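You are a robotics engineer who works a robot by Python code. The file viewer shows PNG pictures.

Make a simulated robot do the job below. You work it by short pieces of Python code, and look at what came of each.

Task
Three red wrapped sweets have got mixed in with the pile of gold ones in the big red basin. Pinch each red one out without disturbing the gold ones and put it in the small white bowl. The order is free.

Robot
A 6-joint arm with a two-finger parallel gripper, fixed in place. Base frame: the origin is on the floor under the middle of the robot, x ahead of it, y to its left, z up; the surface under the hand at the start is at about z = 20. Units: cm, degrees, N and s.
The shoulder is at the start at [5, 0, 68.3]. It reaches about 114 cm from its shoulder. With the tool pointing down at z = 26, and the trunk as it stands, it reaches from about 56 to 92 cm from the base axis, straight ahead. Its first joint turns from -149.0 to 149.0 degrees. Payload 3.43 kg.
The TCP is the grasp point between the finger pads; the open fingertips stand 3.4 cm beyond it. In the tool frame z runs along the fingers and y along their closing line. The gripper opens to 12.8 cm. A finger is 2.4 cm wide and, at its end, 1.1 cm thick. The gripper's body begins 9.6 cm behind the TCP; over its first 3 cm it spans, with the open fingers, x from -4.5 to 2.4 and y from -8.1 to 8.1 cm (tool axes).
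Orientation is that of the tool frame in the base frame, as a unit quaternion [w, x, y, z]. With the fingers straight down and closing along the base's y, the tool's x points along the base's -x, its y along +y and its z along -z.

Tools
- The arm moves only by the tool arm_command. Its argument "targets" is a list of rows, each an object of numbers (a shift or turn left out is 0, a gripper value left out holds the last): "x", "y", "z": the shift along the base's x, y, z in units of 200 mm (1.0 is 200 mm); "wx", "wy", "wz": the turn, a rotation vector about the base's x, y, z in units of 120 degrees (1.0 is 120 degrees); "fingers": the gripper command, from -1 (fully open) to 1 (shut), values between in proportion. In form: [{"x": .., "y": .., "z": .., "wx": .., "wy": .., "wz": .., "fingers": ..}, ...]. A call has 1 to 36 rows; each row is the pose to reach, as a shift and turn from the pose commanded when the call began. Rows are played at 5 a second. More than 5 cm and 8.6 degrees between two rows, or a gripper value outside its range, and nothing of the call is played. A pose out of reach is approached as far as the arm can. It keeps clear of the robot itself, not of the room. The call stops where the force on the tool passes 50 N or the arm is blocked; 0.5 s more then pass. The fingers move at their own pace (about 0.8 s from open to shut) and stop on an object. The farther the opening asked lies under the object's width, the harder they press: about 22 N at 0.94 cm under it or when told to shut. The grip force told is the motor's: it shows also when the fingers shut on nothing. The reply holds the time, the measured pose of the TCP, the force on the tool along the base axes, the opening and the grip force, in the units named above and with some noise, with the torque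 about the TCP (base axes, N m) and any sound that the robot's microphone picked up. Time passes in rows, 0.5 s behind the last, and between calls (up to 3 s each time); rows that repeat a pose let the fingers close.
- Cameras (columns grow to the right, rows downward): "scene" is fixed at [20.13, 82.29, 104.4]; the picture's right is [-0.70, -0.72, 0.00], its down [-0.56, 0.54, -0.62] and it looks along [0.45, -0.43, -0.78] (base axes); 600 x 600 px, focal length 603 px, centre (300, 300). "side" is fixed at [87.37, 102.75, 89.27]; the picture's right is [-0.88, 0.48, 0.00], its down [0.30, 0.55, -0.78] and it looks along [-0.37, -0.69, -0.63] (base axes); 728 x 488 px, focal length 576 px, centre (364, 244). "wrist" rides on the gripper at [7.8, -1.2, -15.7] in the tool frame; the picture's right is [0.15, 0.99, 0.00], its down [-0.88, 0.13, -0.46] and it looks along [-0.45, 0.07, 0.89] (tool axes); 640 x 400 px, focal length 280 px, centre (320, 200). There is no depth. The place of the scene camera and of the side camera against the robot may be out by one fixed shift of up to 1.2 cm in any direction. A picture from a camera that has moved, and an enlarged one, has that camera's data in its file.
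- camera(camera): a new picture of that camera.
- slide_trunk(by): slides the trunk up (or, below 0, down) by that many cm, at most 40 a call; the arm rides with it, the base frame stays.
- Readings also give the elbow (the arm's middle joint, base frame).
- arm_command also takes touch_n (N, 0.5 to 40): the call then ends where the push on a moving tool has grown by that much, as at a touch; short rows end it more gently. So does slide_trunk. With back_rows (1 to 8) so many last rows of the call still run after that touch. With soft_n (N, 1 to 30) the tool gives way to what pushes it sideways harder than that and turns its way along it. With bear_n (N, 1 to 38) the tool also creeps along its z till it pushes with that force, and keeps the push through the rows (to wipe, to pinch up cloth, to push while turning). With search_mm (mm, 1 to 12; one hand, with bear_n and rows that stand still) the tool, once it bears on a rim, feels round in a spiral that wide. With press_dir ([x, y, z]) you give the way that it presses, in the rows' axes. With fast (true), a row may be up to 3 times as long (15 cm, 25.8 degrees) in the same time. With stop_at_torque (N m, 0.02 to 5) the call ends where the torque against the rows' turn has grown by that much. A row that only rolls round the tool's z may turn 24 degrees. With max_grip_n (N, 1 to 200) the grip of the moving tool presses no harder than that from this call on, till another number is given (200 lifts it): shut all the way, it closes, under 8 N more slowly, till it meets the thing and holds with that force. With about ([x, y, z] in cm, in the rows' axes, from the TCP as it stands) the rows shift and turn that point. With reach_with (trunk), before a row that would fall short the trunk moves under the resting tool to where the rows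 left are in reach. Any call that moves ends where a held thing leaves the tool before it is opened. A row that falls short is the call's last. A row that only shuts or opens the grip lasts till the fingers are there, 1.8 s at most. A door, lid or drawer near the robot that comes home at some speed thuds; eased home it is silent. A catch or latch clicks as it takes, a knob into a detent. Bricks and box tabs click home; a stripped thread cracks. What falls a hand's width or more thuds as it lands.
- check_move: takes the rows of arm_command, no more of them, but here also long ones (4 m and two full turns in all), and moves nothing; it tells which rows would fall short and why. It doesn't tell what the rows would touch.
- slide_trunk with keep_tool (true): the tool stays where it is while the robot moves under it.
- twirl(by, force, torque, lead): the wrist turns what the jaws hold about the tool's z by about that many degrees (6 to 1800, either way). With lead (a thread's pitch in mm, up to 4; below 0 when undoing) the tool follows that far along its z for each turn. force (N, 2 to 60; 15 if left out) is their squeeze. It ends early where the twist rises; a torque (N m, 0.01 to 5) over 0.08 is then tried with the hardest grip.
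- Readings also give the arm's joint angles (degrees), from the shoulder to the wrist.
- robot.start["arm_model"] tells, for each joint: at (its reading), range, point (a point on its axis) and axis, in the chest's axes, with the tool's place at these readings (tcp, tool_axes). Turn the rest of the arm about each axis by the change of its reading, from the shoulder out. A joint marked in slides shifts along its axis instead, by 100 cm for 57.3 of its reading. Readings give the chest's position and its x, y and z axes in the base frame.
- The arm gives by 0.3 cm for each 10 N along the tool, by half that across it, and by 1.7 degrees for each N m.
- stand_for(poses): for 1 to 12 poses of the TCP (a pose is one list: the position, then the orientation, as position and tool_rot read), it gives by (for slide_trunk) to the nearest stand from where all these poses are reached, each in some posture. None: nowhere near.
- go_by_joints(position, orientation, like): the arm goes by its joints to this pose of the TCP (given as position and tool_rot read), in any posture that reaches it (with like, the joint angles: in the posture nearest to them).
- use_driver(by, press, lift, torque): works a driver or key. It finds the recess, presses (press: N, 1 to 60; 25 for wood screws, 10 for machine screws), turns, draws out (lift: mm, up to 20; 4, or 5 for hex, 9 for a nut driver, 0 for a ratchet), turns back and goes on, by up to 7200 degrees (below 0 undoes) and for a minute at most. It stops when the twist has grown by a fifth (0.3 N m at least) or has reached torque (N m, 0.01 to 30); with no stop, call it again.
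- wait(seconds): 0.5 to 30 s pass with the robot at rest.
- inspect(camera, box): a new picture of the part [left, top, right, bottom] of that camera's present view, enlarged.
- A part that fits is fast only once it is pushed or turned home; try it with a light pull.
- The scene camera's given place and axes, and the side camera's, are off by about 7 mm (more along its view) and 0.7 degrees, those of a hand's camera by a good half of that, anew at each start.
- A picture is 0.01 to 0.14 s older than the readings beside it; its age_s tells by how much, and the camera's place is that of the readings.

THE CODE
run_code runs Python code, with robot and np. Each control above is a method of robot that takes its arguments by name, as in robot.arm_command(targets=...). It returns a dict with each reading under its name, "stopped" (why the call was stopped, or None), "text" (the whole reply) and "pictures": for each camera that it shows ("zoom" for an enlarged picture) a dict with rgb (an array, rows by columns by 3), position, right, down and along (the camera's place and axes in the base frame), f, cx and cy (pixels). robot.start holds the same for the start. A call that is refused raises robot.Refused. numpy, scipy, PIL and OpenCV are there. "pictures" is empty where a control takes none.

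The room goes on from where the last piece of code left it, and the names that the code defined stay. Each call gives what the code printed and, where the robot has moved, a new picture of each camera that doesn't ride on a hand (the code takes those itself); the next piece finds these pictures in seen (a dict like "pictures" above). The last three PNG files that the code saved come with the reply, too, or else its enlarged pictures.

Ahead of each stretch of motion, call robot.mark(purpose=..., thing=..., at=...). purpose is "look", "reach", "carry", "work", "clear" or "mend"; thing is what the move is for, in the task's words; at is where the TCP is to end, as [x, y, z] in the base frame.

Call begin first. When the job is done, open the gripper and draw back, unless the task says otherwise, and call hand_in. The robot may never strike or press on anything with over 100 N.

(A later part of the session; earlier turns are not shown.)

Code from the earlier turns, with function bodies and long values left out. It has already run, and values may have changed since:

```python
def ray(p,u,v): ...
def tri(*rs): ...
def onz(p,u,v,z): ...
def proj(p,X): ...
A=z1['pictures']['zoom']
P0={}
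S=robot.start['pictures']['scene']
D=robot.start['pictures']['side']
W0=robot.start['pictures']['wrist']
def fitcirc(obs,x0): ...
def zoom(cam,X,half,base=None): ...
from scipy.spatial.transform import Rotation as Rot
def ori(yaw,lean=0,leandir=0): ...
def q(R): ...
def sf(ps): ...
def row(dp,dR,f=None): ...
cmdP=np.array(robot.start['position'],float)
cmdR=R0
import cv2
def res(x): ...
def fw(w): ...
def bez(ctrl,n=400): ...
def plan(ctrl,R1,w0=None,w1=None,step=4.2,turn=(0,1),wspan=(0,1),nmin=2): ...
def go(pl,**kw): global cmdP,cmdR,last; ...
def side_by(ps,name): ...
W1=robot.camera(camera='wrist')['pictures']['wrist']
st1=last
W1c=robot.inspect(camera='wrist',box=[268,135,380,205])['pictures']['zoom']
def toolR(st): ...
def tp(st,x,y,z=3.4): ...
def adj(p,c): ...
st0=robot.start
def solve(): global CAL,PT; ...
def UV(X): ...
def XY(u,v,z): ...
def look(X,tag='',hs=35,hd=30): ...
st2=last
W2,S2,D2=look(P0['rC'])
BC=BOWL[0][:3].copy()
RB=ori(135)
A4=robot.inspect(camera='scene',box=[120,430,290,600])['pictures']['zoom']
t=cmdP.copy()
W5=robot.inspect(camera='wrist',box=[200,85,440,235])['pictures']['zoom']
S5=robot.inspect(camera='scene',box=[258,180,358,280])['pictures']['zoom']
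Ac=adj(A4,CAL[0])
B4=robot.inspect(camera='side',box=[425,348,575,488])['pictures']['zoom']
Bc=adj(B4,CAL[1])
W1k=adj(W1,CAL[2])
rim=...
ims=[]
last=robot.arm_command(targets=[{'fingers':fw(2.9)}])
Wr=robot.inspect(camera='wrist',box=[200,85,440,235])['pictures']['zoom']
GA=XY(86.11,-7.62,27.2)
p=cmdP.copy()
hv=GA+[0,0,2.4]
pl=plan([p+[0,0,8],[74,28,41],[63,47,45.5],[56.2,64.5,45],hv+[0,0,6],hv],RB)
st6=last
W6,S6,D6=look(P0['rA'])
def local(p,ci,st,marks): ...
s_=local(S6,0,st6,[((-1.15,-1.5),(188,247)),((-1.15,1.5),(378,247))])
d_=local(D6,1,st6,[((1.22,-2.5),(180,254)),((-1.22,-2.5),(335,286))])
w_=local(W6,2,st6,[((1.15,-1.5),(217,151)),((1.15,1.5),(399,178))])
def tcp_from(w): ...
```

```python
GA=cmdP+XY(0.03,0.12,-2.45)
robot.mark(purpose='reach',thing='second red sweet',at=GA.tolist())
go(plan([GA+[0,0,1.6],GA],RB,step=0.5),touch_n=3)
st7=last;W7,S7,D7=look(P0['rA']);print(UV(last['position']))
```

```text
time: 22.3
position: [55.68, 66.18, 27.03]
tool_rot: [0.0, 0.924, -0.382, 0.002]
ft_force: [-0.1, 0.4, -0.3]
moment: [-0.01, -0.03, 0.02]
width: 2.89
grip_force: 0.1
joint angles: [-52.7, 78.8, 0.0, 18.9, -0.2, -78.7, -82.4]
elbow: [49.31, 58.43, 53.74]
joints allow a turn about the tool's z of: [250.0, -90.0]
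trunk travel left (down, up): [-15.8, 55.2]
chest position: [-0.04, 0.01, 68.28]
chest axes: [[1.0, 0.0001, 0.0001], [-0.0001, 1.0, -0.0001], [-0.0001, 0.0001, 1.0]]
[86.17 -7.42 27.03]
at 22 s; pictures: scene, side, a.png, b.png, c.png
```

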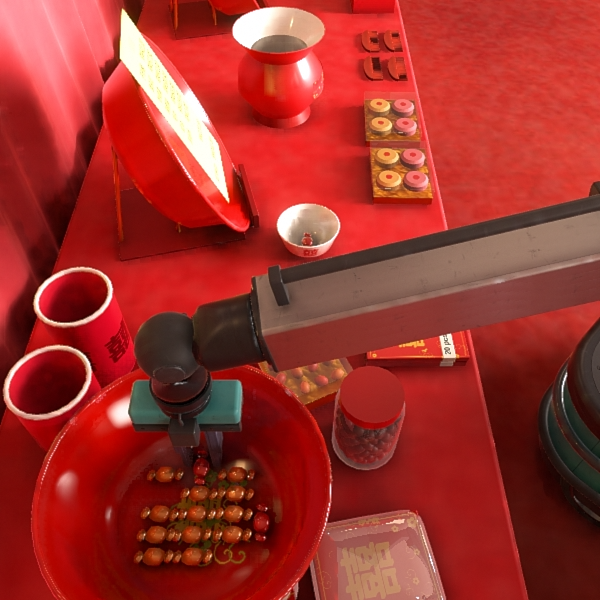

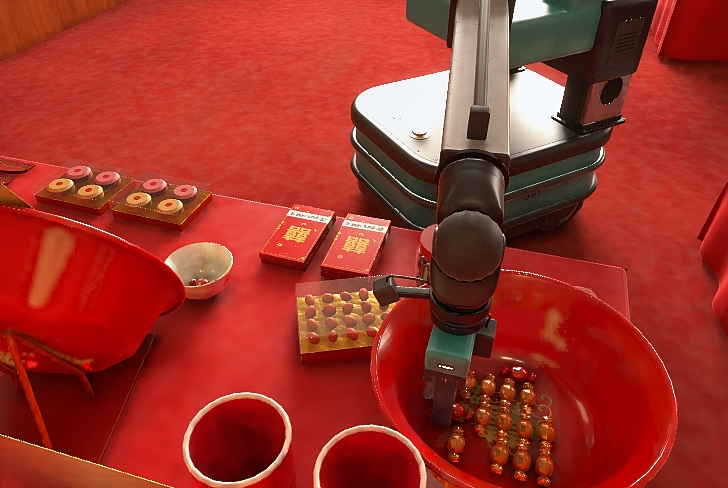

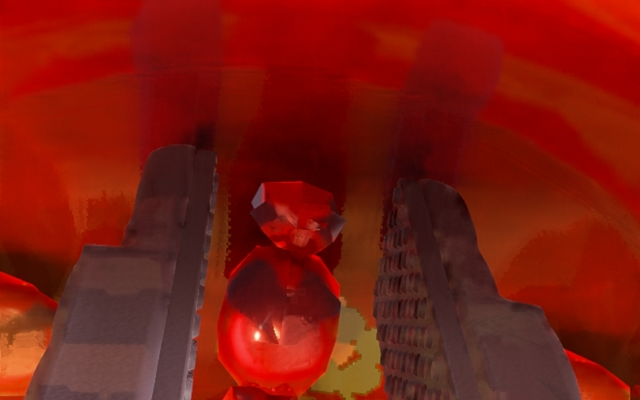

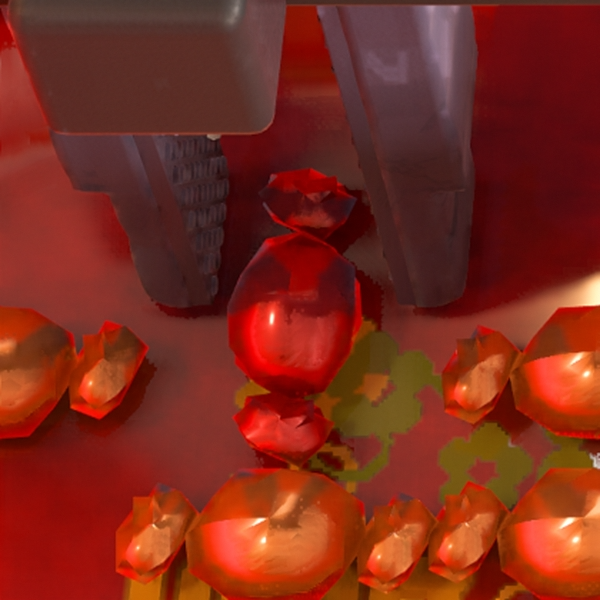

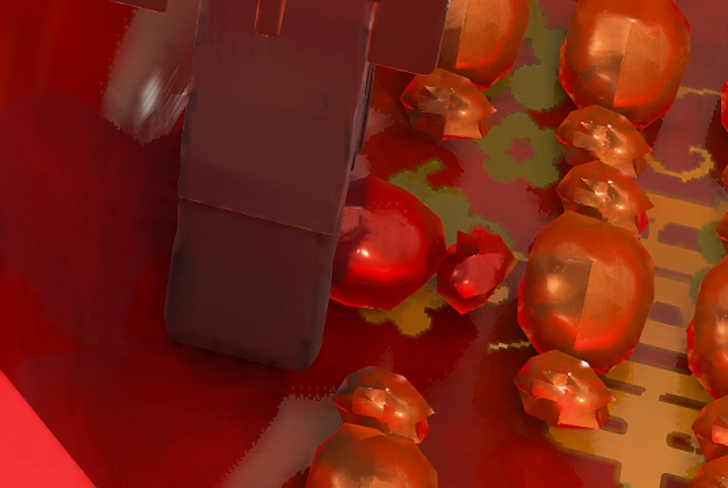

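```python
last=robot.arm_command(targets=[{'fingers':1}],max_grip_n=7);print(last['text'])
st8=last;W8,S8,D8=look(P0['rA'])
Sb=robot.inspect(camera='scene',box=[258,180,358,280])['pictures']['zoom'];Db=robot.inspect(camera='side',box=[140,230,260,310])['pictures']['zoom']
side_by([S8,D8],'b.png');side_by([Sb,Db],'c.png')
```

```text
time: 23.9
position: [55.47, 66.18, 27.22]
tool_rot: [0.0, 0.924, -0.382, 0.002]
ft_force: [-0.1, 0.1, -0.1]
mean force: [0.17, -0.08, 0.1]
moment: [0.01, 0.01, 0.04]
width: 2.17
grip_force: 7.0
joint angles: [-52.7, 78.8, 0.0, 18.8, -0.2, -78.7, -82.4]
elbow: [49.6, 58.21, 53.63]
joints allow a turn about the tool's z of: [250.0, -90.0]
trunk travel left (down, up): [-15.8, 55.2]
chest position: [-0.04, -0.0, 68.28]
chest axes: [[1.0, 0.0, 0.0001], [0.0, 1.0, 0.0], [-0.0001, 0.0, 1.0]]
at 24 s; pictures: scene, side, a.png, b.png, c.png
```

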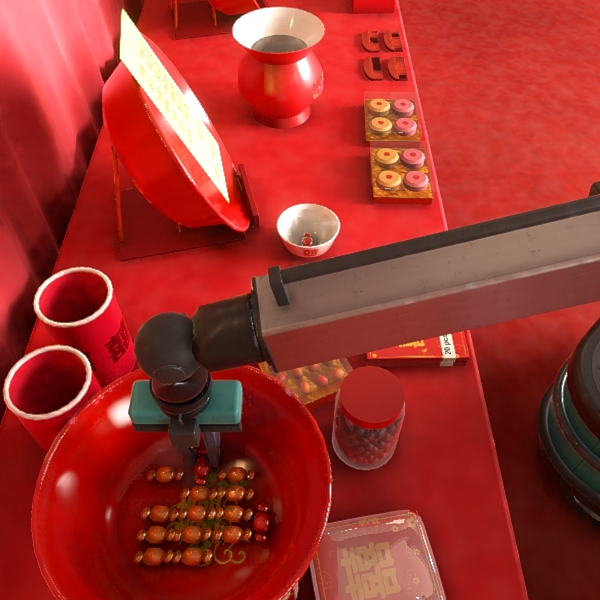

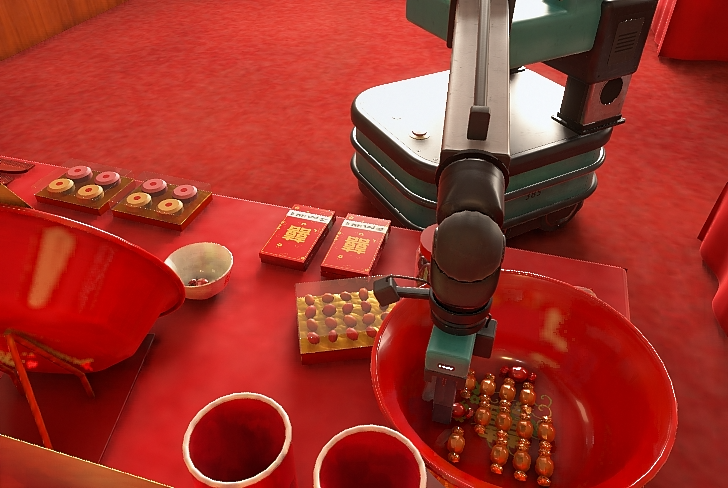

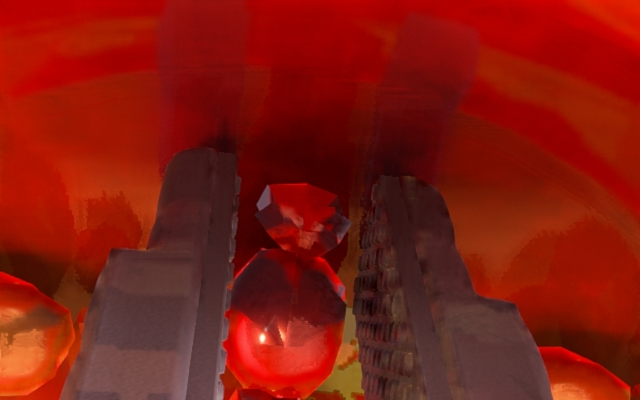

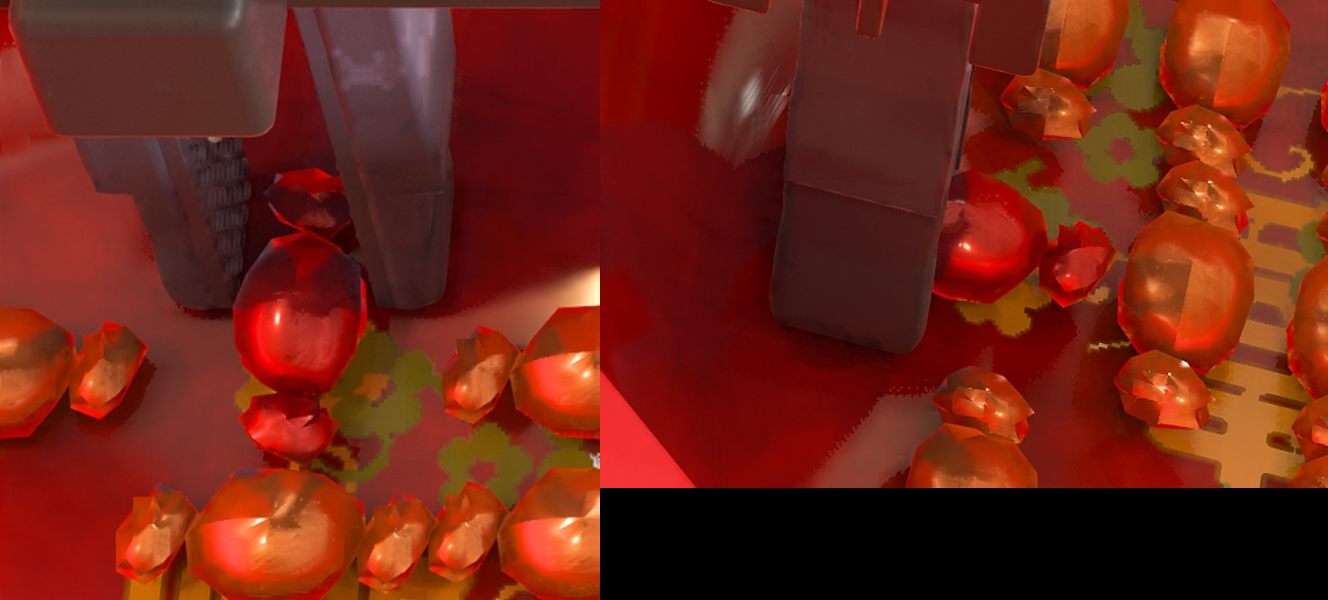

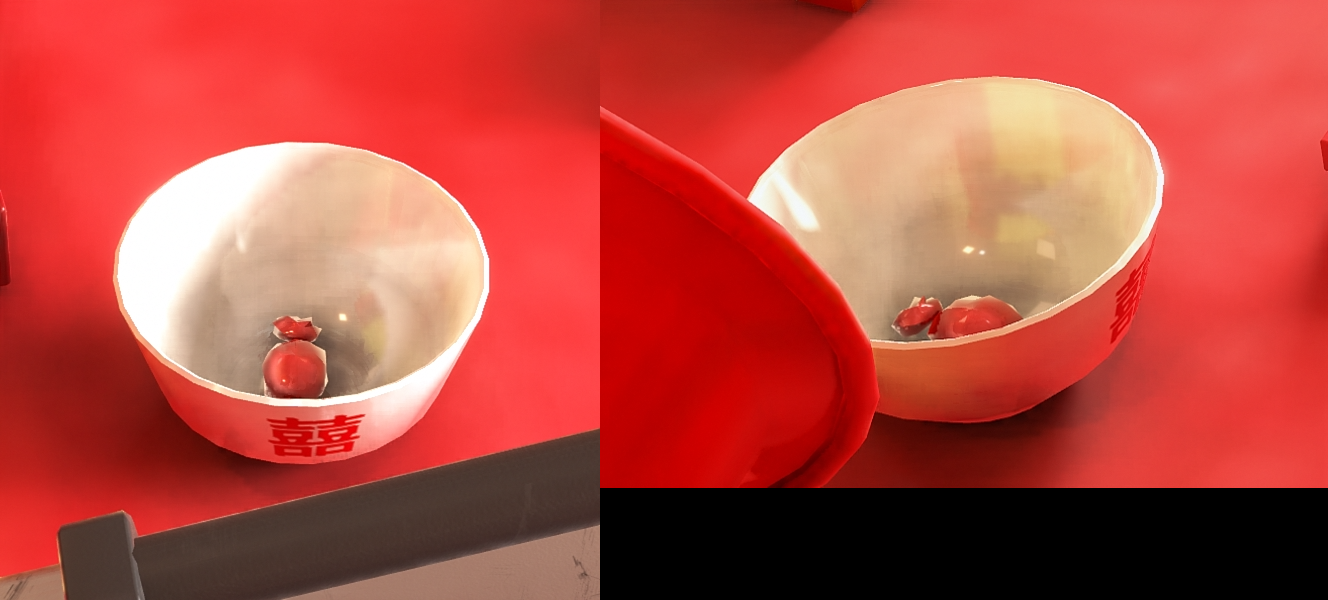

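```python
x,e=tri(ray(adj(Sb,CAL[0]),297,328),ray(adj(Db,CAL[1]),317,316));print(UV(x)-UV(BC),x,e)
tgt=BC+XY(-1.2,0.9,0);tgt[2]=max(26.6,x[2]+0.8+0.3+3.7)
robot.mark(purpose='carry',thing='second red sweet to the small white bowl',at=tgt.tolist())
p=cmdP.copy()
rows,P,R1=plan([p+XY(0,.3,3),p+XY(0,.5,9),[56.8,63.5,45],[63,46,45],[73.5,26.5,41],tgt+[0,0,7],tgt+[0,0,.35]],RB)
rows=[row(XY(0,.06,.45),Rot.identity())]+rows+[row(tgt-cmdP,Rot.identity())];P=np.vstack([P,tgt])
print(P);go((rows,P,R1))
W9=robot.inspect(camera='wrist',box=[200,100,440,250])['pictures']['zoom'];S9=robot.inspect(camera='scene',box=[258,180,358,280])['pictures']['zoom']
A9=robot.inspect(camera='scene',box=[120,430,290,600])['pictures']['zoom']
for n,p in zip('abc',(W9,S9,A9)): side_by([p],n+'.png')
```

```text
[ 0.18  1.75 -4.34] [78.02 22.66 21.28] [0.028615930184816018, 0.02861593018482395]
[[55.69 66.13 28.49]
 [55.83 65.97 31.17]
 [56.01 65.63 35.18]
 [56.31 64.85 39.11]
 [57.06 62.75 42.41]
 [58.28 59.34 44.09]
 [59.65 55.59 44.67]
 [61.1  51.84 44.75]
 [62.64 48.12 44.56]
 [64.27 44.45 44.19]
 [66.   40.85 43.67]
 [67.78 37.31 42.97]
 [69.62 33.84 42.02]
 [71.46 30.5  40.75]
 [73.26 27.38 38.95]
 [74.85 24.76 36.36]
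 [75.94 23.06 32.89]
 [76.34 22.46 29.96]
 [76.44 22.31 27.96]
 [76.45 22.29 26.95]
 [76.45 22.29 26.6 ]]
time: 25.7
position: [56.85, 62.79, 41.78]
tool_rot: [0.0, 0.924, -0.382, 0.0]
ft_force: [0.6, -0.7, -0.9]
moment: [-0.04, -0.01, 0.0]
width: 1.39
grip_force: 0.0
joint angles: [-50.4, 88.7, 0.0, 16.9, 0.0, -88.7, -84.7]
elbow: [50.51, 55.16, 66.8]
joints allow a turn about the tool's z of: [250.0, -80.0]
trunk travel left (down, up): [-15.8, 55.2]
chest position: [-0.04, -0.0, 68.28]
chest axes: [[1.0, 0.0, 0.0001], [0.0, 1.0, 0.0], [-0.0001, 0.0, 1.0]]
stopped in row 6: the held thing left the tool; the commanded pose is now the measured one
STOPPED stopped in row 6: the held thing left the tool; the commanded pose is now the measured one
at 26 s; pictures: scene, side, a.png, b.png, c.png
```

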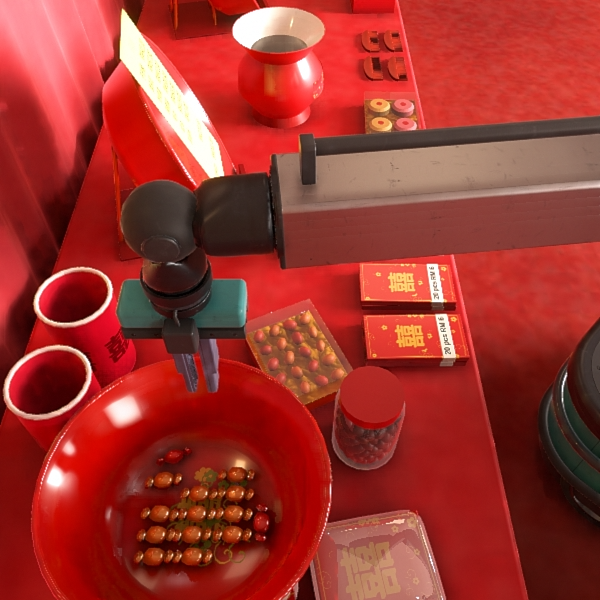

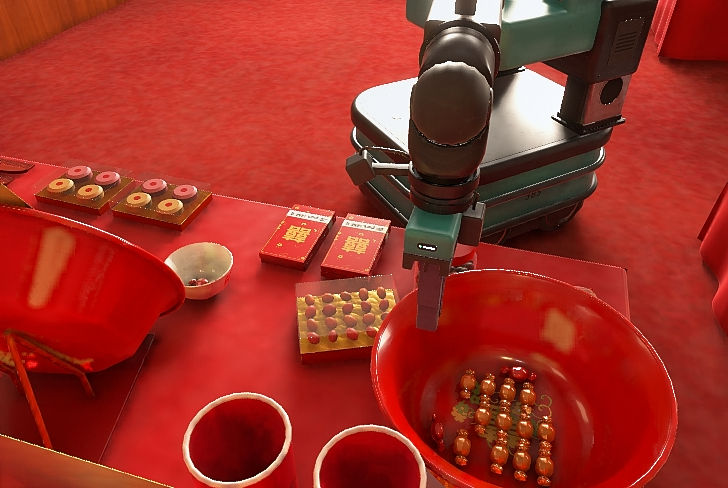

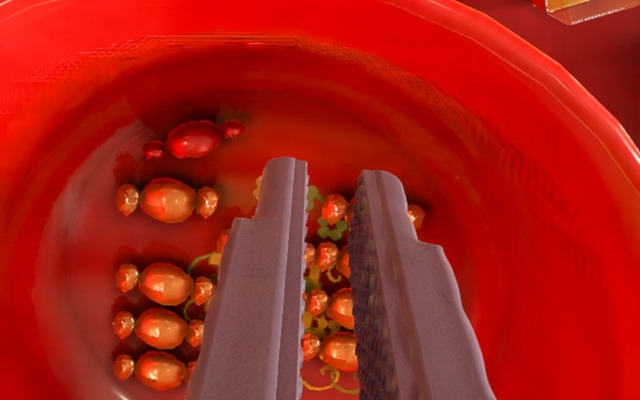

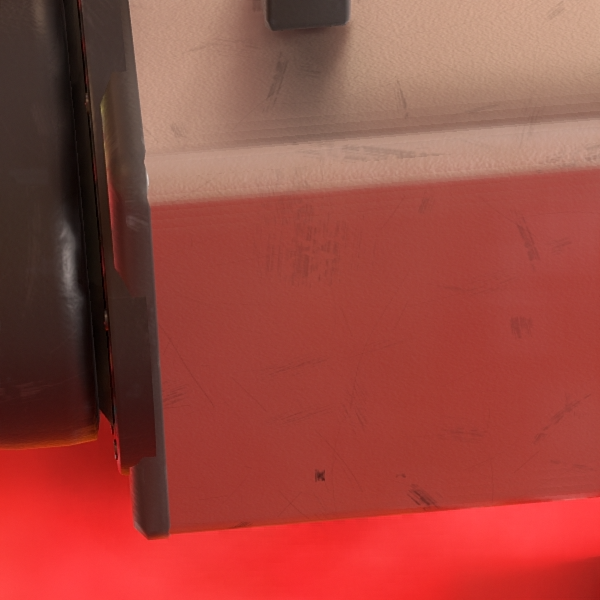

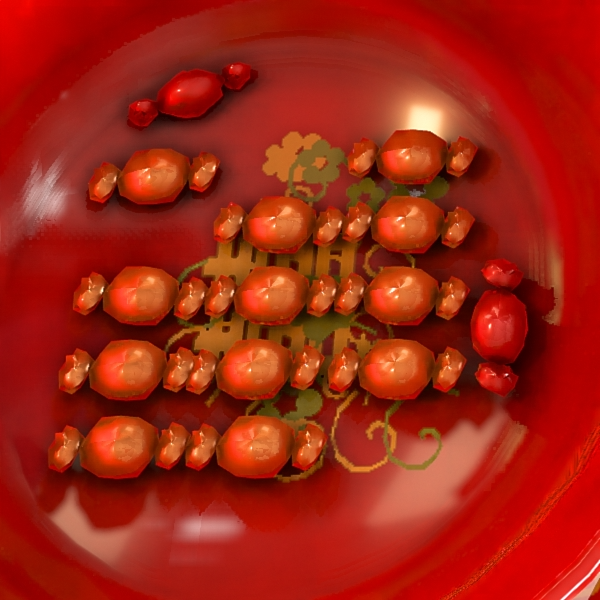

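```python
st9=last
Xn=onz(A,190,95,23.6)
a=zoom('scene',Xn,35);b=zoom('side',Xn,30);w=robot.inspect(camera='wrist',box=[216,125,328,195])['pictures']['zoom']
Sn,Dn,Wn=a,b,w
for n,p in zip('abc',(a,b,w)): side_by([p],n+'.png')
print(cmdP)
```

```text
[56.85 62.79 41.78]
at 26 s; pictures: a.png, b.png, c.png
```

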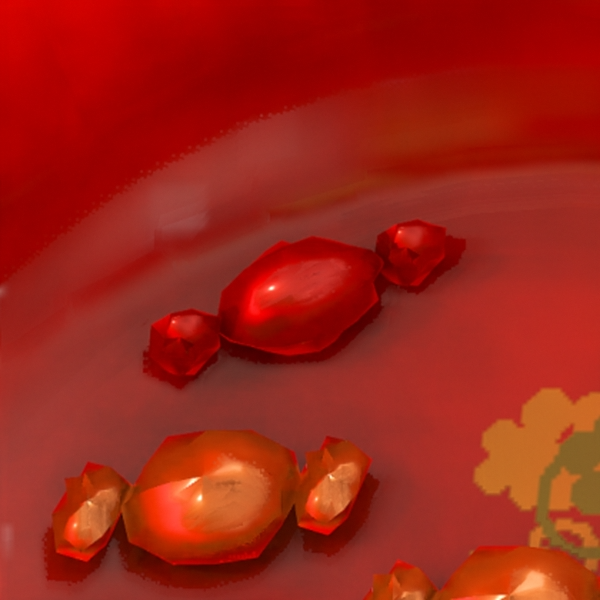

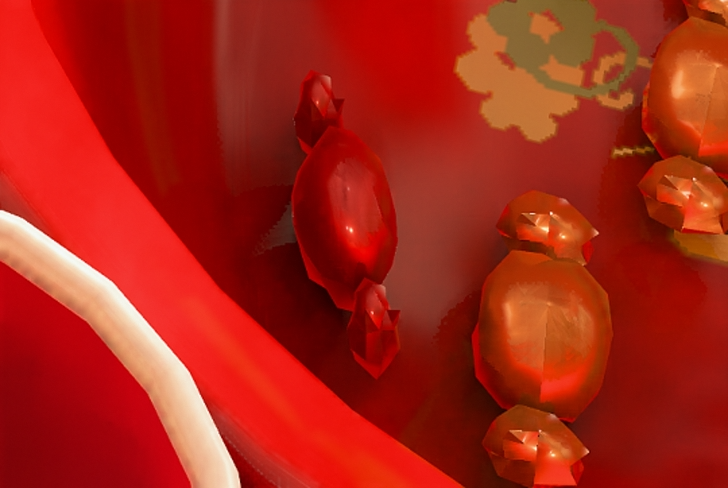

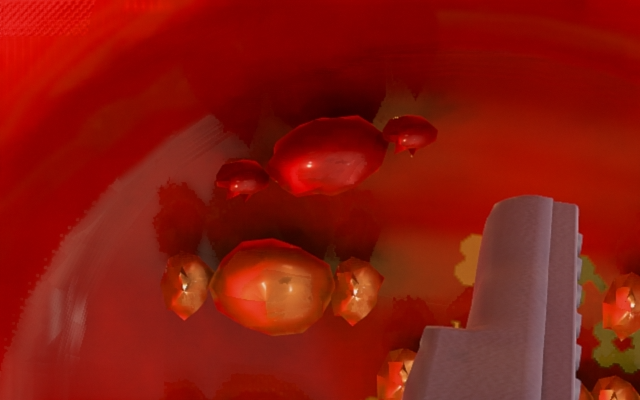

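```python
s_=adj(Sn,CAL[0]);d_=adj(Dn,CAL[1]);w_=adj(Wn,CAL[2])
N={}
for k,a,b,c in [('r',(300,296),(344,217),(327,156)),('r1',(411,255),(318,111),(410,133)),('r2',(185,345),(373,327),(242,178)),('g',(211,497),(542,335),(271,287)),('g1',(333,485),(547,228),(358,290)),('g2',(90,512),(535,447),(185,286))]:
    x,e=tri(ray(s_,*a),ray(d_,*b));x3,e3=tri(ray(s_,*a),ray(d_,*b),ray(w_,*c));N[k]=x;print(k,UV(x),np.round(e,2),UV(x3),np.round(e3,2),'r',np.hypot(*(x[:2]-rim[0][:2])))
ax=N['r2']-N['r1'];ang=np.degrees(np.arctan2(ax[1],ax[0]));print(ang)
for yaw in (ang,ang+180):
    R=ori(yaw)
    for x in (-1.2,1.2):
        for y in (-2.35,2.35):
            X=N['r']+R.apply([x,y,0]);print(x,y,UV(X),np.hypot(*(X[:2]-rim[0][:2])))
    print(robot.check_move(targets=[row(N['r']+[0,0,2.9]-cmdP,R*cmdR.inv())])['text'])
```

```text
r [90.09 -7.53 24.45] [0.01 0.01] [90.03 -7.52 24.39] [0.08 0.01 0.09] r 8.808995821172578
r1 [88.35 -6.79 24.47] [0.05 0.05] [88.29 -6.76 24.4 ] [0.09 0.03 0.07] r 8.874986307622754
r2 [91.84 -8.34 24.41] [0.02 0.02] [91.8  -8.32 24.34] [0.08 0.01 0.07] r 9.094468822911635
g [ 91.1  -10.84  24.24] [0. 0.] [ 91.05 -10.83  24.18] [0.07 0.01 0.07] r 6.769997110898275
g1 [ 89.19 -10.62  24.2 ] [0.01 0.01] [ 89.13 -10.61  24.14] [0.07 0.02 0.09] r 5.683330048993787
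g2 [ 92.99 -11.06  24.21] [0.02 0.02] [ 92.95 -11.07  24.18] [0.05 0.03 0.07] r 8.158065574880256
68.9936551125316
-1.2 -2.35 [92.14 -5.87 24.45] 11.27314709409539
-1.2 2.35 [ 90.23 -10.16  24.45] 6.664056100082908
1.2 -2.35 [89.95 -4.89 24.45] 11.16746036705838
1.2 2.35 [88.04 -9.19 24.45] 6.483669435571231
every row is in reach
-1.2 -2.35 [88.04 -9.19 24.45] 6.483669435571231
-1.2 2.35 [89.95 -4.89 24.45] 11.16746036705838
1.2 -2.35 [ 90.23 -10.16  24.45] 6.664056100082908
1.2 2.35 [92.14 -5.87 24.45] 11.27314709409539
would fall short: row 1 (row 1: joint 6 at its end (1 is at the shoulder); short by 3.3 cm and 24.0 degrees; another posture of the arm reaches the last pose; with reach_with the robot looks for a place from which the rows are in reach)
at 26 s; pictures: scene, side
```

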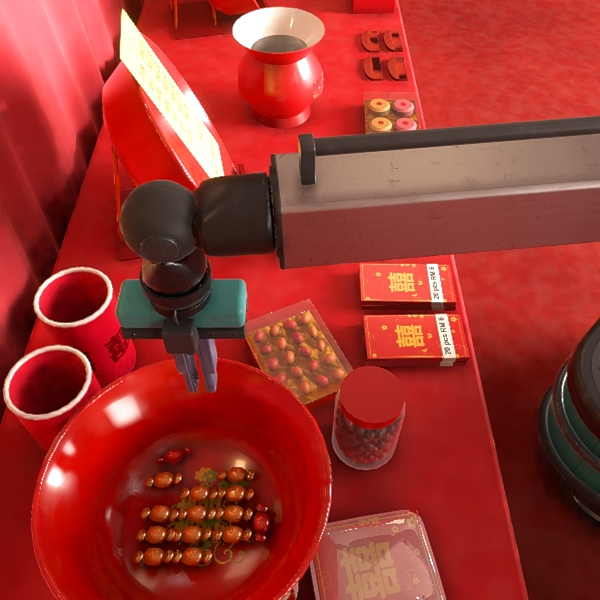

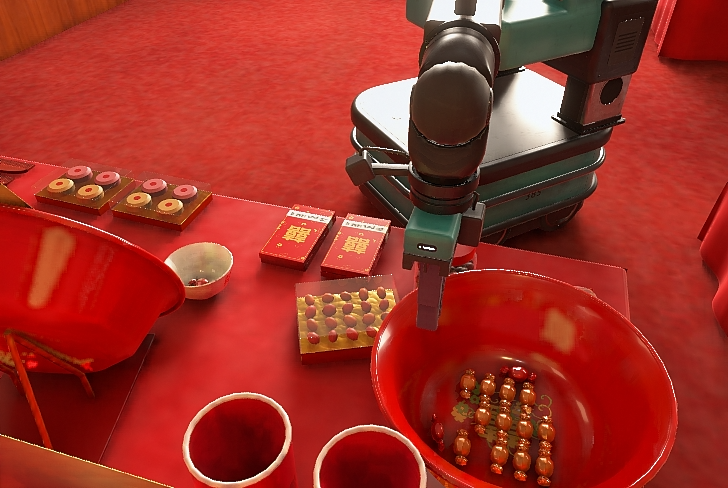

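```python
RA=ori(ang+90)
cmdR=toolR(st9)
GA2=N['r']+RA.apply([0.42,0,0]);GA2[2]=27.45
robot.mark(purpose='mend',thing='second red sweet, fallen back into the basin',at=GA2.tolist())
hv=GA2+[0,0,2.2]
pl=plan([hv+[0,0,5],hv],RA,2.5,5.5,step=2.6,turn=(0,.8),wspan=(0,.4))
print(pl[1]);print(robot.check_move(targets=pl[0])['text']);go(pl)
st10=last
W10=robot.inspect(camera='wrist',box=[240,120,400,220])['pictures']['zoom'];S10=zoom('scene',Xn,40);D10=zoom('side',Xn,36)
for n,p in zip('abc',(W10,S10,D10)): side_by([p],n+'.png')
for x in (1.2,-1.2):
    for y in (-3.8,-2.8,2.8,3.8):
        X=tp(st10,x,y);print(x,y,proj(adj(W10,CAL[2]),X),proj(adj(S10,CAL[0]),X),proj(adj(D10,CAL[1]),X))
```

```text
[[57.02 63.32 41.14]
 [57.35 64.36 39.84]
 [57.81 65.82 37.81]
 [58.21 67.11 35.66]
 [58.54 68.15 33.36]
 [58.71 68.67 31.54]
 [58.76 68.85 30.29]
 [58.77 68.88 29.65]]
every row is in reach
time: 27.9
position: [58.97, 68.79, 29.64]
tool_rot: [0.003, 0.983, -0.183, 0.0]
ft_force: [-0.6, 0.4, -0.1]
moment: [-0.01, -0.03, -0.01]
width: 5.51
grip_force: 0.0
joint angles: [-52.0, 80.9, 0.0, 21.0, -0.2, -81.1, -106.9]
elbow: [52.91, 60.95, 55.84]
joints allow a turn about the tool's z of: [280.0, -60.0]
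trunk travel left (down, up): [-15.8, 55.2]
chest position: [-0.03, 0.01, 68.28]
chest axes: [[1.0, 0.0, 0.0], [0.0, 1.0, -0.0001], [0.0, 0.0001, 1.0]]
1.2 -3.8 [125.3  129.14] [ 57.05 247.23] [301.42 360.75]
1.2 -2.8 [181.39 137.12] [110.27 226.58] [289.67 310.49]
1.2 2.8 [488.61 180.84] [402.62 113.12] [228.35  48.25]
1.2 3.8 [542.27 188.48] [453.83  93.24] [218.14   4.6 ]
-1.2 -3.8 [116.46 251.72] [ 90.53 361.07] [433.29 345.87]
-1.2 -2.8 [169.7 258.9] [144.55 339.73] [420.13 295.93]
-1.2 2.8 [461.64 298.26] [441.17 222.53] [351.45  35.35]
-1.2 3.8 [512.69 305.14] [493.11 202.  ] [340.01  -8.04]
at 28 s; pictures: scene, side, a.png, b.png, c.png
```

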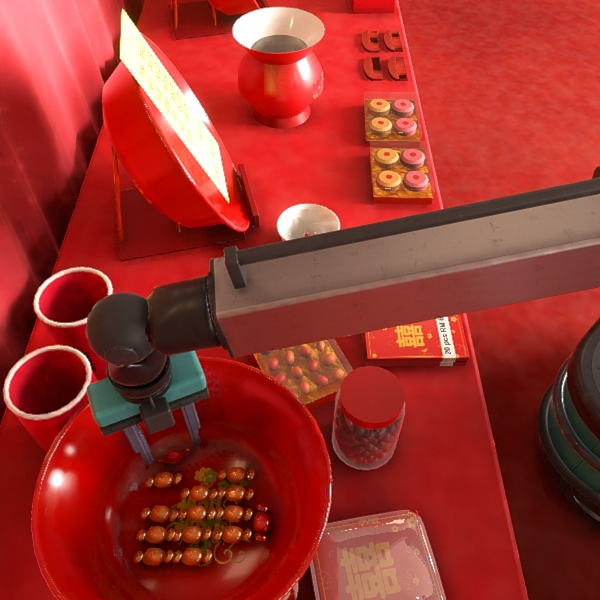

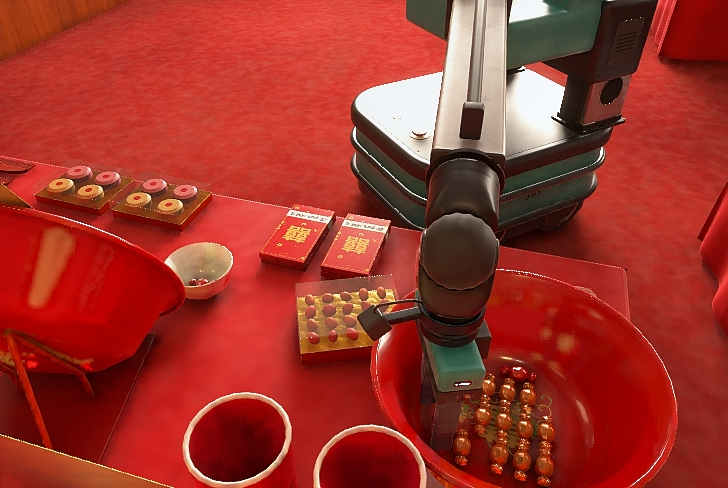

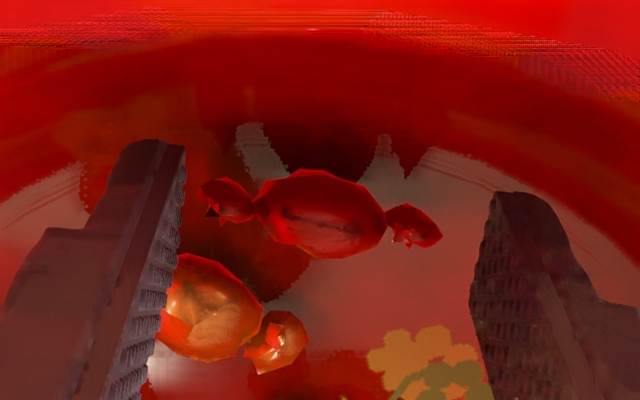

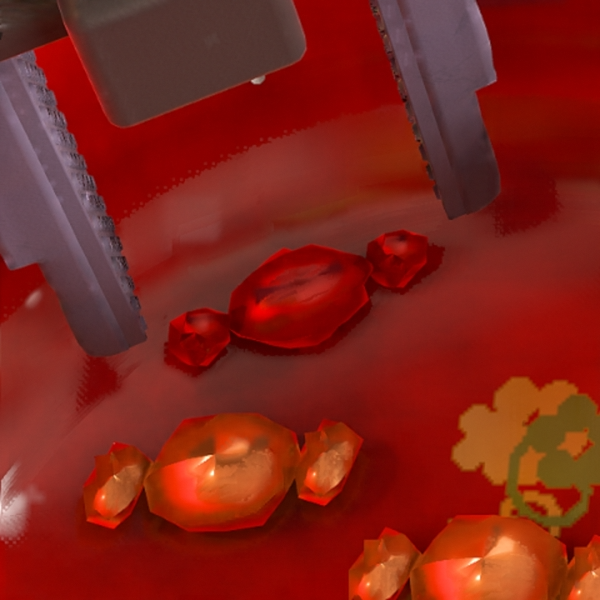

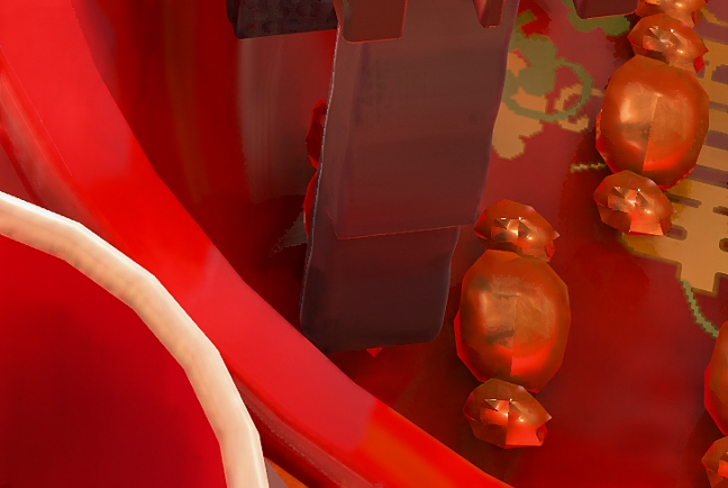

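```python
s_=local(S10,0,st10,[((-1.15,-2.81),(146,339)),((-1.15,2.81),(448,220))])
d_=local(D10,1,st10,[((1.22,-3.8),(300,356)),((-1.22,-3.8),(440,340)),((1.15,2.81),(236,39))])
w_=local(W10,2,st10,[((1.15,-2.81),(185,146)),((1.15,2.81),(496,191))])
def intool(st,X): return toolR(st).inv().apply(X-np.array(st['position']))-[0,0,3.4]
def conv(pa,uv,pb): return (pb['cx']+(uv[0]-pa['cx'])*pb['f']/pa['f'],pb['cy']+(uv[1]-pa['cy'])*pb['f']/pa['f'])
for k,a,b,c in [('r',(300,296),(344,217),(320,214)),('r1',(411,255),(318,111),(413,226)),('r2',(185,345),(373,327),(228,201)),('g',(211,497),(542,335),None),('g1',(333,485),(547,228),(277,342)),('g2',(90,512),(535,447),None)]:
    x,e=tri(*[ray(p,*uv) for p,uv in ((s_,conv(Sn,a,S10)),(d_,conv(Dn,b,D10)),(w_,c)) if uv]);print(k,intool(st10,x),np.round(e,2))
print('cmd',intool(st10,cmdP))
```

```text
cam 0 px offset [4.92 0.73]
cam 1 px offset [ 3.49 -6.39]
cam 2 px offset [5.93 6.9 ]
r [-0.54 -0.13  1.89] [0.01 0.04 0.05]
r1 [-0.55  1.77  1.91] [0.05 0.07 0.06]
r2 [-0.56 -2.04  1.94] [0.04 0.04 0.05]
g [-3.18 -2.39  2.05] [0. 0.]
g1 [-3.72 -0.58  2.14] [0.03 0.06 0.08]
g2 [-2.62 -4.21  2.06] [0.02 0.02]
cmd [-0.22 -0.01 -3.41]
at 28 s; pictures: none, as the robot has not moved
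```

```python
t=cmdP+RA.apply([-0.14,-0.1,2.33])
robot.mark(purpose='mend',thing='second red sweet, fallen back into the basin',at=t.tolist())
go(plan([t+[0,0,1.6],t],RA,step=0.5),touch_n=2.5)
st11=last
def look2(X):
    w=robot.inspect(camera='wrist',box=[240,120,400,220])['pictures']['zoom'];s=zoom('scene',X,40);d=zoom('side',X,36)
    for n,p in zip('abc',(w,s,d)): side_by([p],n+'.png')
    return w,s,d
W11,S11,D11=look2(Xn)
```

```text
time: 29.9
position: [58.86, 69.0, 28.04]
tool_rot: [0.002, 0.983, -0.183, 0.001]
ft_force: [-1.1, 0.0, 0.3]
moment: [0.03, -0.01, 0.05]
width: 5.5
grip_force: 0.0
joint angles: [-52.1, 79.8, 0.0, 21.2, -0.2, -80.0, -106.7]
elbow: [53.2, 61.36, 54.41]
joints allow a turn about the tool's z of: [280.0, -60.0]
trunk travel left (down, up): [-15.8, 55.2]
chest position: [-0.04, -0.0, 68.27]
chest axes: [[1.0, 0.0, 0.0001], [0.0, 1.0, 0.0], [-0.0001, 0.0, 1.0]]
stopped in row 7: the force on the tool changed by as much as was asked; the commanded pose now lies on the row's line, as far along as the tool got
STOPPED stopped in row 7: the force on the tool changed by as much as was asked; the commanded pose now lies on the row's line, as far along as the tool got
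at 30 s; pictures: scene, side, a.png, b.png, c.png
```

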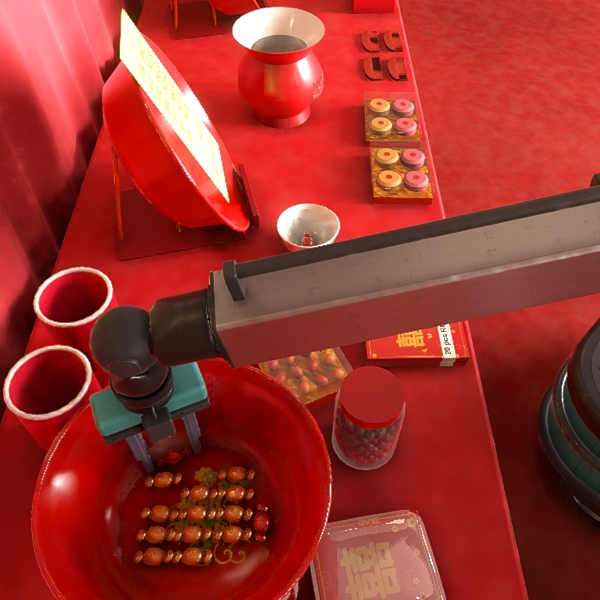

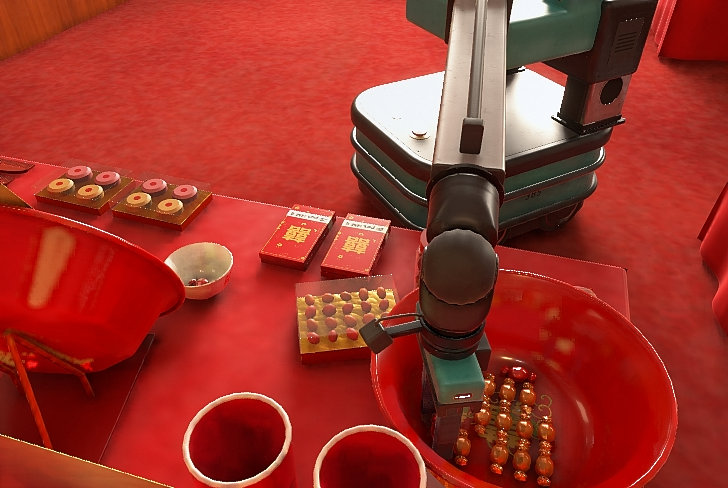

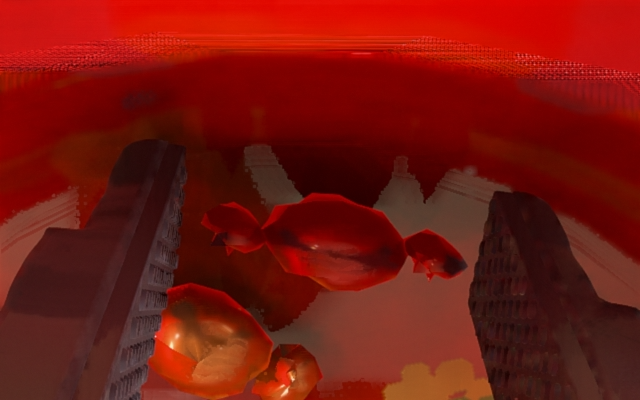

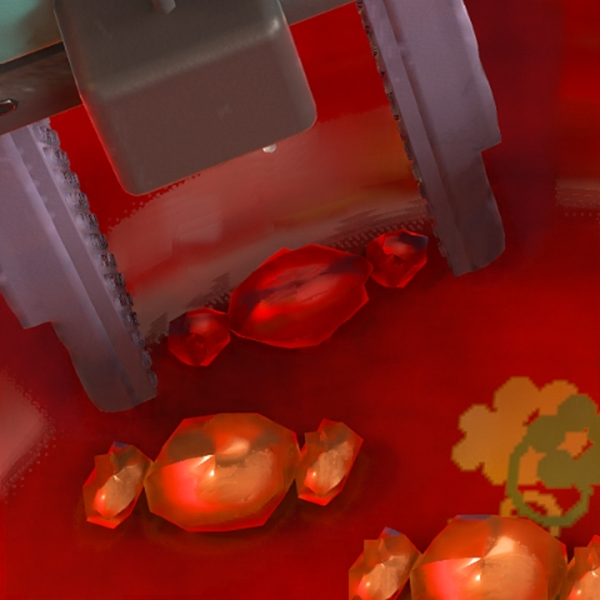

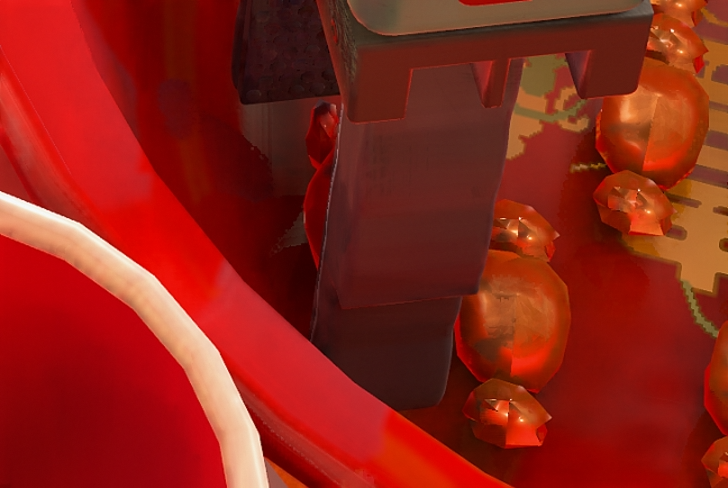

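```python
s_=local(S11,0,st11,[((-1.15,-2.81),(156,396)),((-1.15,2.81),(456,276))])
d_=local(D11,1,st11,[((-1.22,-3.8),(443,404)),((1.15,2.81),(242,104))])
w_=local(W11,2,st11,[((1.15,-2.81),(185,146)),((1.15,2.81),(496,191))])
for k,a,b,c in [('r',(300,296),(344,217),(335,242)),('r1',(411,255),(318,111),(436,254)),('r2',(185,345),(373,327),(234,228)),('g',(211,497),(542,335),None),('g1',(333,485),(547,228),None),('g2',(90,512),(535,447),None)]:
    x,e=tri(*[ray(p,*uv) for p,uv in ((s_,conv(Sn,a,S11)),(d_,conv(Dn,b,D11)),(w_,c)) if uv]);print(k,intool(st11,x),np.round(e,2))
    if k=='r':off=N['r']-x
print(off)
for y in (-3.85,3.85):
    X=tp(st11,1.2,y)+off;print(X,np.hypot(*(X[:2]-rim[0][:2])))
print(intool(st11,np.r_[rim[0][:2],24]-off))
side_by([robot.inspect(camera='side',box=[320,270,600,458])['pictures']['zoom']],'a.png')
```

```text
cam 0 px offset [5.39 8.89]
cam 1 px offset [5.57 1.23]
cam 2 px offset [7.11 0.21]
r [-0.33  0.1   0.07] [0.01 0.01 0.01]
r1 [-0.33  2.01  0.09] [0.06 0.05 0.04]
r2 [-0.36 -1.82  0.11] [0.04 0.02 0.03]
g [-2.95 -2.17  0.25] [0. 0.]
g1 [-3.52 -0.33  0.3 ] [0.01 0.01]
g2 [-2.39 -3.99  0.27] [0.02 0.02]
[-0.15  0.01 -0.13]
[61.22 72.16 24.5 ] 11.24050446125118
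[58.45 64.98 24.53] 10.81831824926651
[-9.12  0.6   0.49]
at 30 s; pictures: a.png
```

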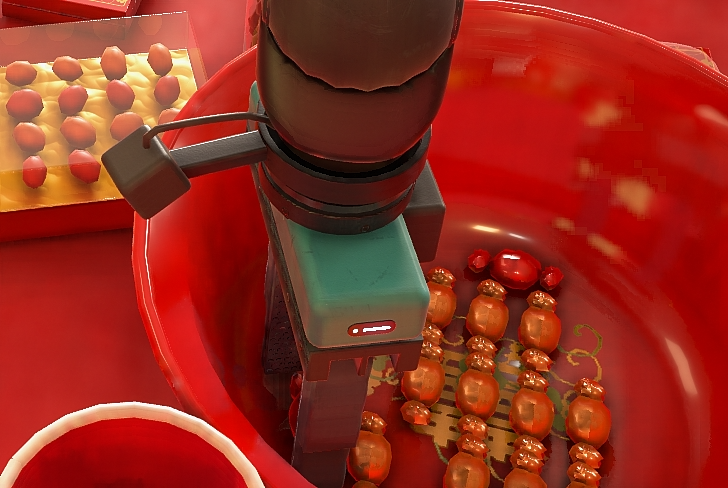

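```python
ds=[[-.04,.15,0],[-.06,.2,.03],[-.06,.2,.08],[-.06,.2,.18],[-.06,.2,.3],[-.06,.2,.4]]
P=np.array([cmdP+RA.apply(d) for d in ds])
robot.mark(purpose='mend',thing='second red sweet, fallen back into the basin',at=P[-1].tolist())
go(([row(p-cmdP,Rot.identity(),fw(5.12)) for p in P],P,RA),touch_n=3)
st12=last;W12,S12,D12=look2(Xn)
```

```text
time: 31.6
position: [58.65, 68.83, 27.67]
tool_rot: [0.002, 0.983, -0.183, 0.001]
ft_force: [-1.0, 0.1, 1.0]
moment: [0.07, -0.04, 0.01]
width: 5.2
grip_force: 0.0
joint angles: [-52.1, 79.6, 0.0, 21.1, -0.2, -79.7, -106.7]
elbow: [52.43, 61.13, 54.07]
joints allow a turn about the tool's z of: [280.0, -60.0]
trunk travel left (down, up): [-15.8, 55.2]
chest position: [-0.04, -0.0, 68.28]
chest axes: [[1.0, 0.0, 0.0002], [0.0, 1.0, 0.0001], [-0.0002, -0.0001, 1.0]]
at 32 s; pictures: scene, side, a.png, b.png, c.png
```

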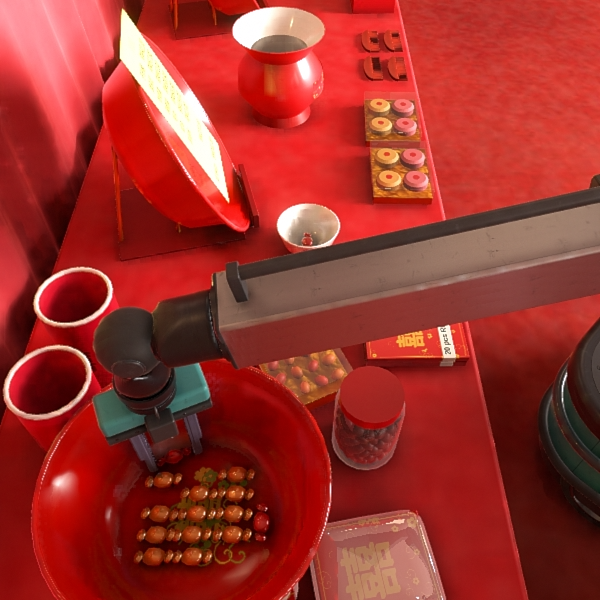

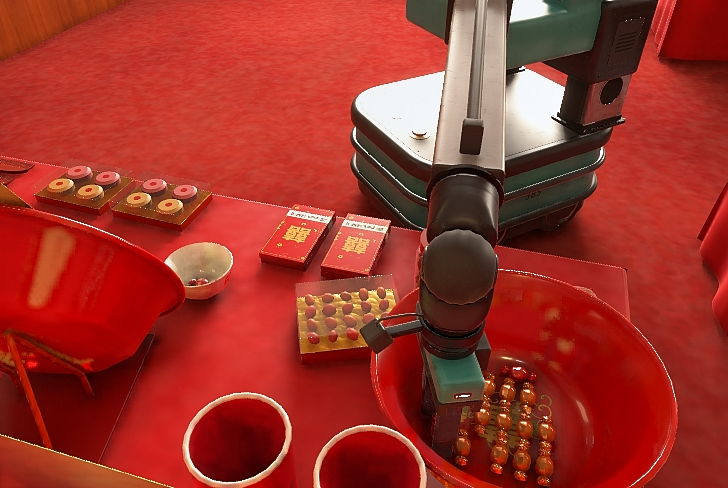

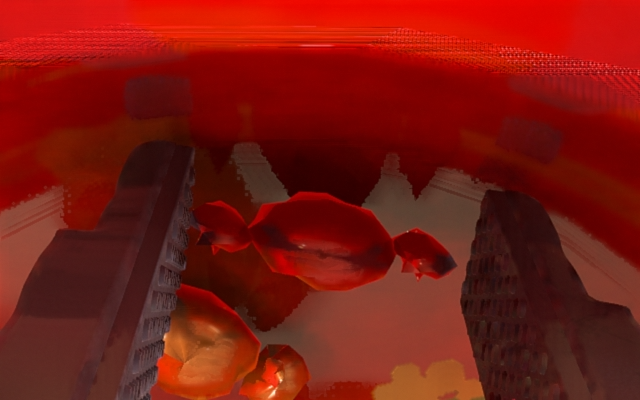

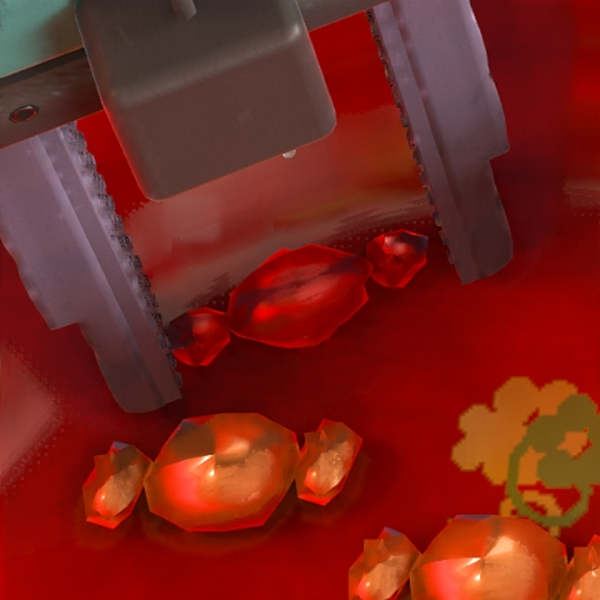

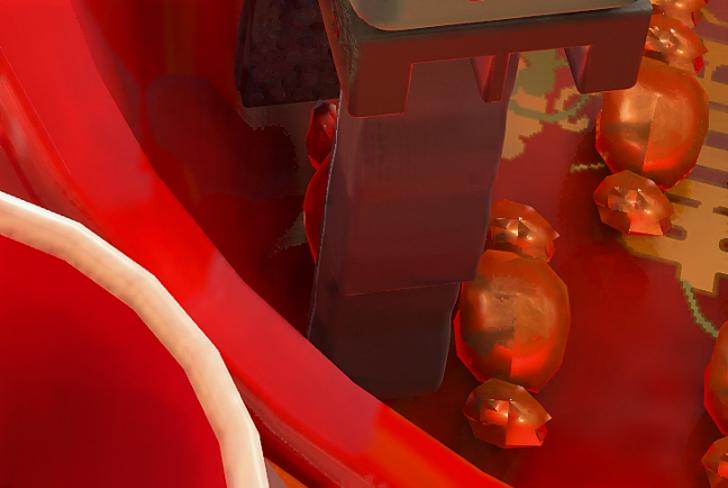

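```python
last=robot.arm_command(targets=[{'fingers':1}],max_grip_n=12);print(last['text'])
st13=last;W13,S13,D13=look2(Xn)
ims=[]
for p in (adj(Sb,CAL[0]),adj(Db,CAL[1])):
    im=p['rgb'].copy()
    for z,rr in ((24,5.3),(23,4.9),(22,4.4),(21,3.6)):
        for a in np.radians(np.arange(0,360,5)):
            u,v=proj(p,[BC[0]+rr*np.cos(a),BC[1]+rr*np.sin(a),z]);cv2.circle(im,(int(u),int(v)),1,(0,0,255),-1)
    ims.append({'rgb':im})
side_by([S13,D13],'b.png');side_by(ims,'c.png')
```

```text
time: 32.6
position: [58.6, 68.84, 27.59]
tool_rot: [0.001, 0.983, -0.183, 0.002]
ft_force: [0.4, 0.4, 1.1]
mean force: [-0.19, 0.02, 1.3]
moment: [-0.03, -0.02, 0.0]
width: 4.55
grip_force: 10.5
joint angles: [-52.1, 79.5, 0.0, 21.0, -0.2, -79.5, -106.7]
elbow: [52.68, 60.99, 54.12]
joints allow a turn about the tool's z of: [280.0, -60.0]
trunk travel left (down, up): [-15.8, 55.2]
chest position: [-0.04, -0.0, 68.28]
chest axes: [[1.0, 0.0, 0.0001], [0.0, 1.0, 0.0], [-0.0001, 0.0, 1.0]]
at 33 s; pictures: scene, side, a.png, b.png, c.png
```

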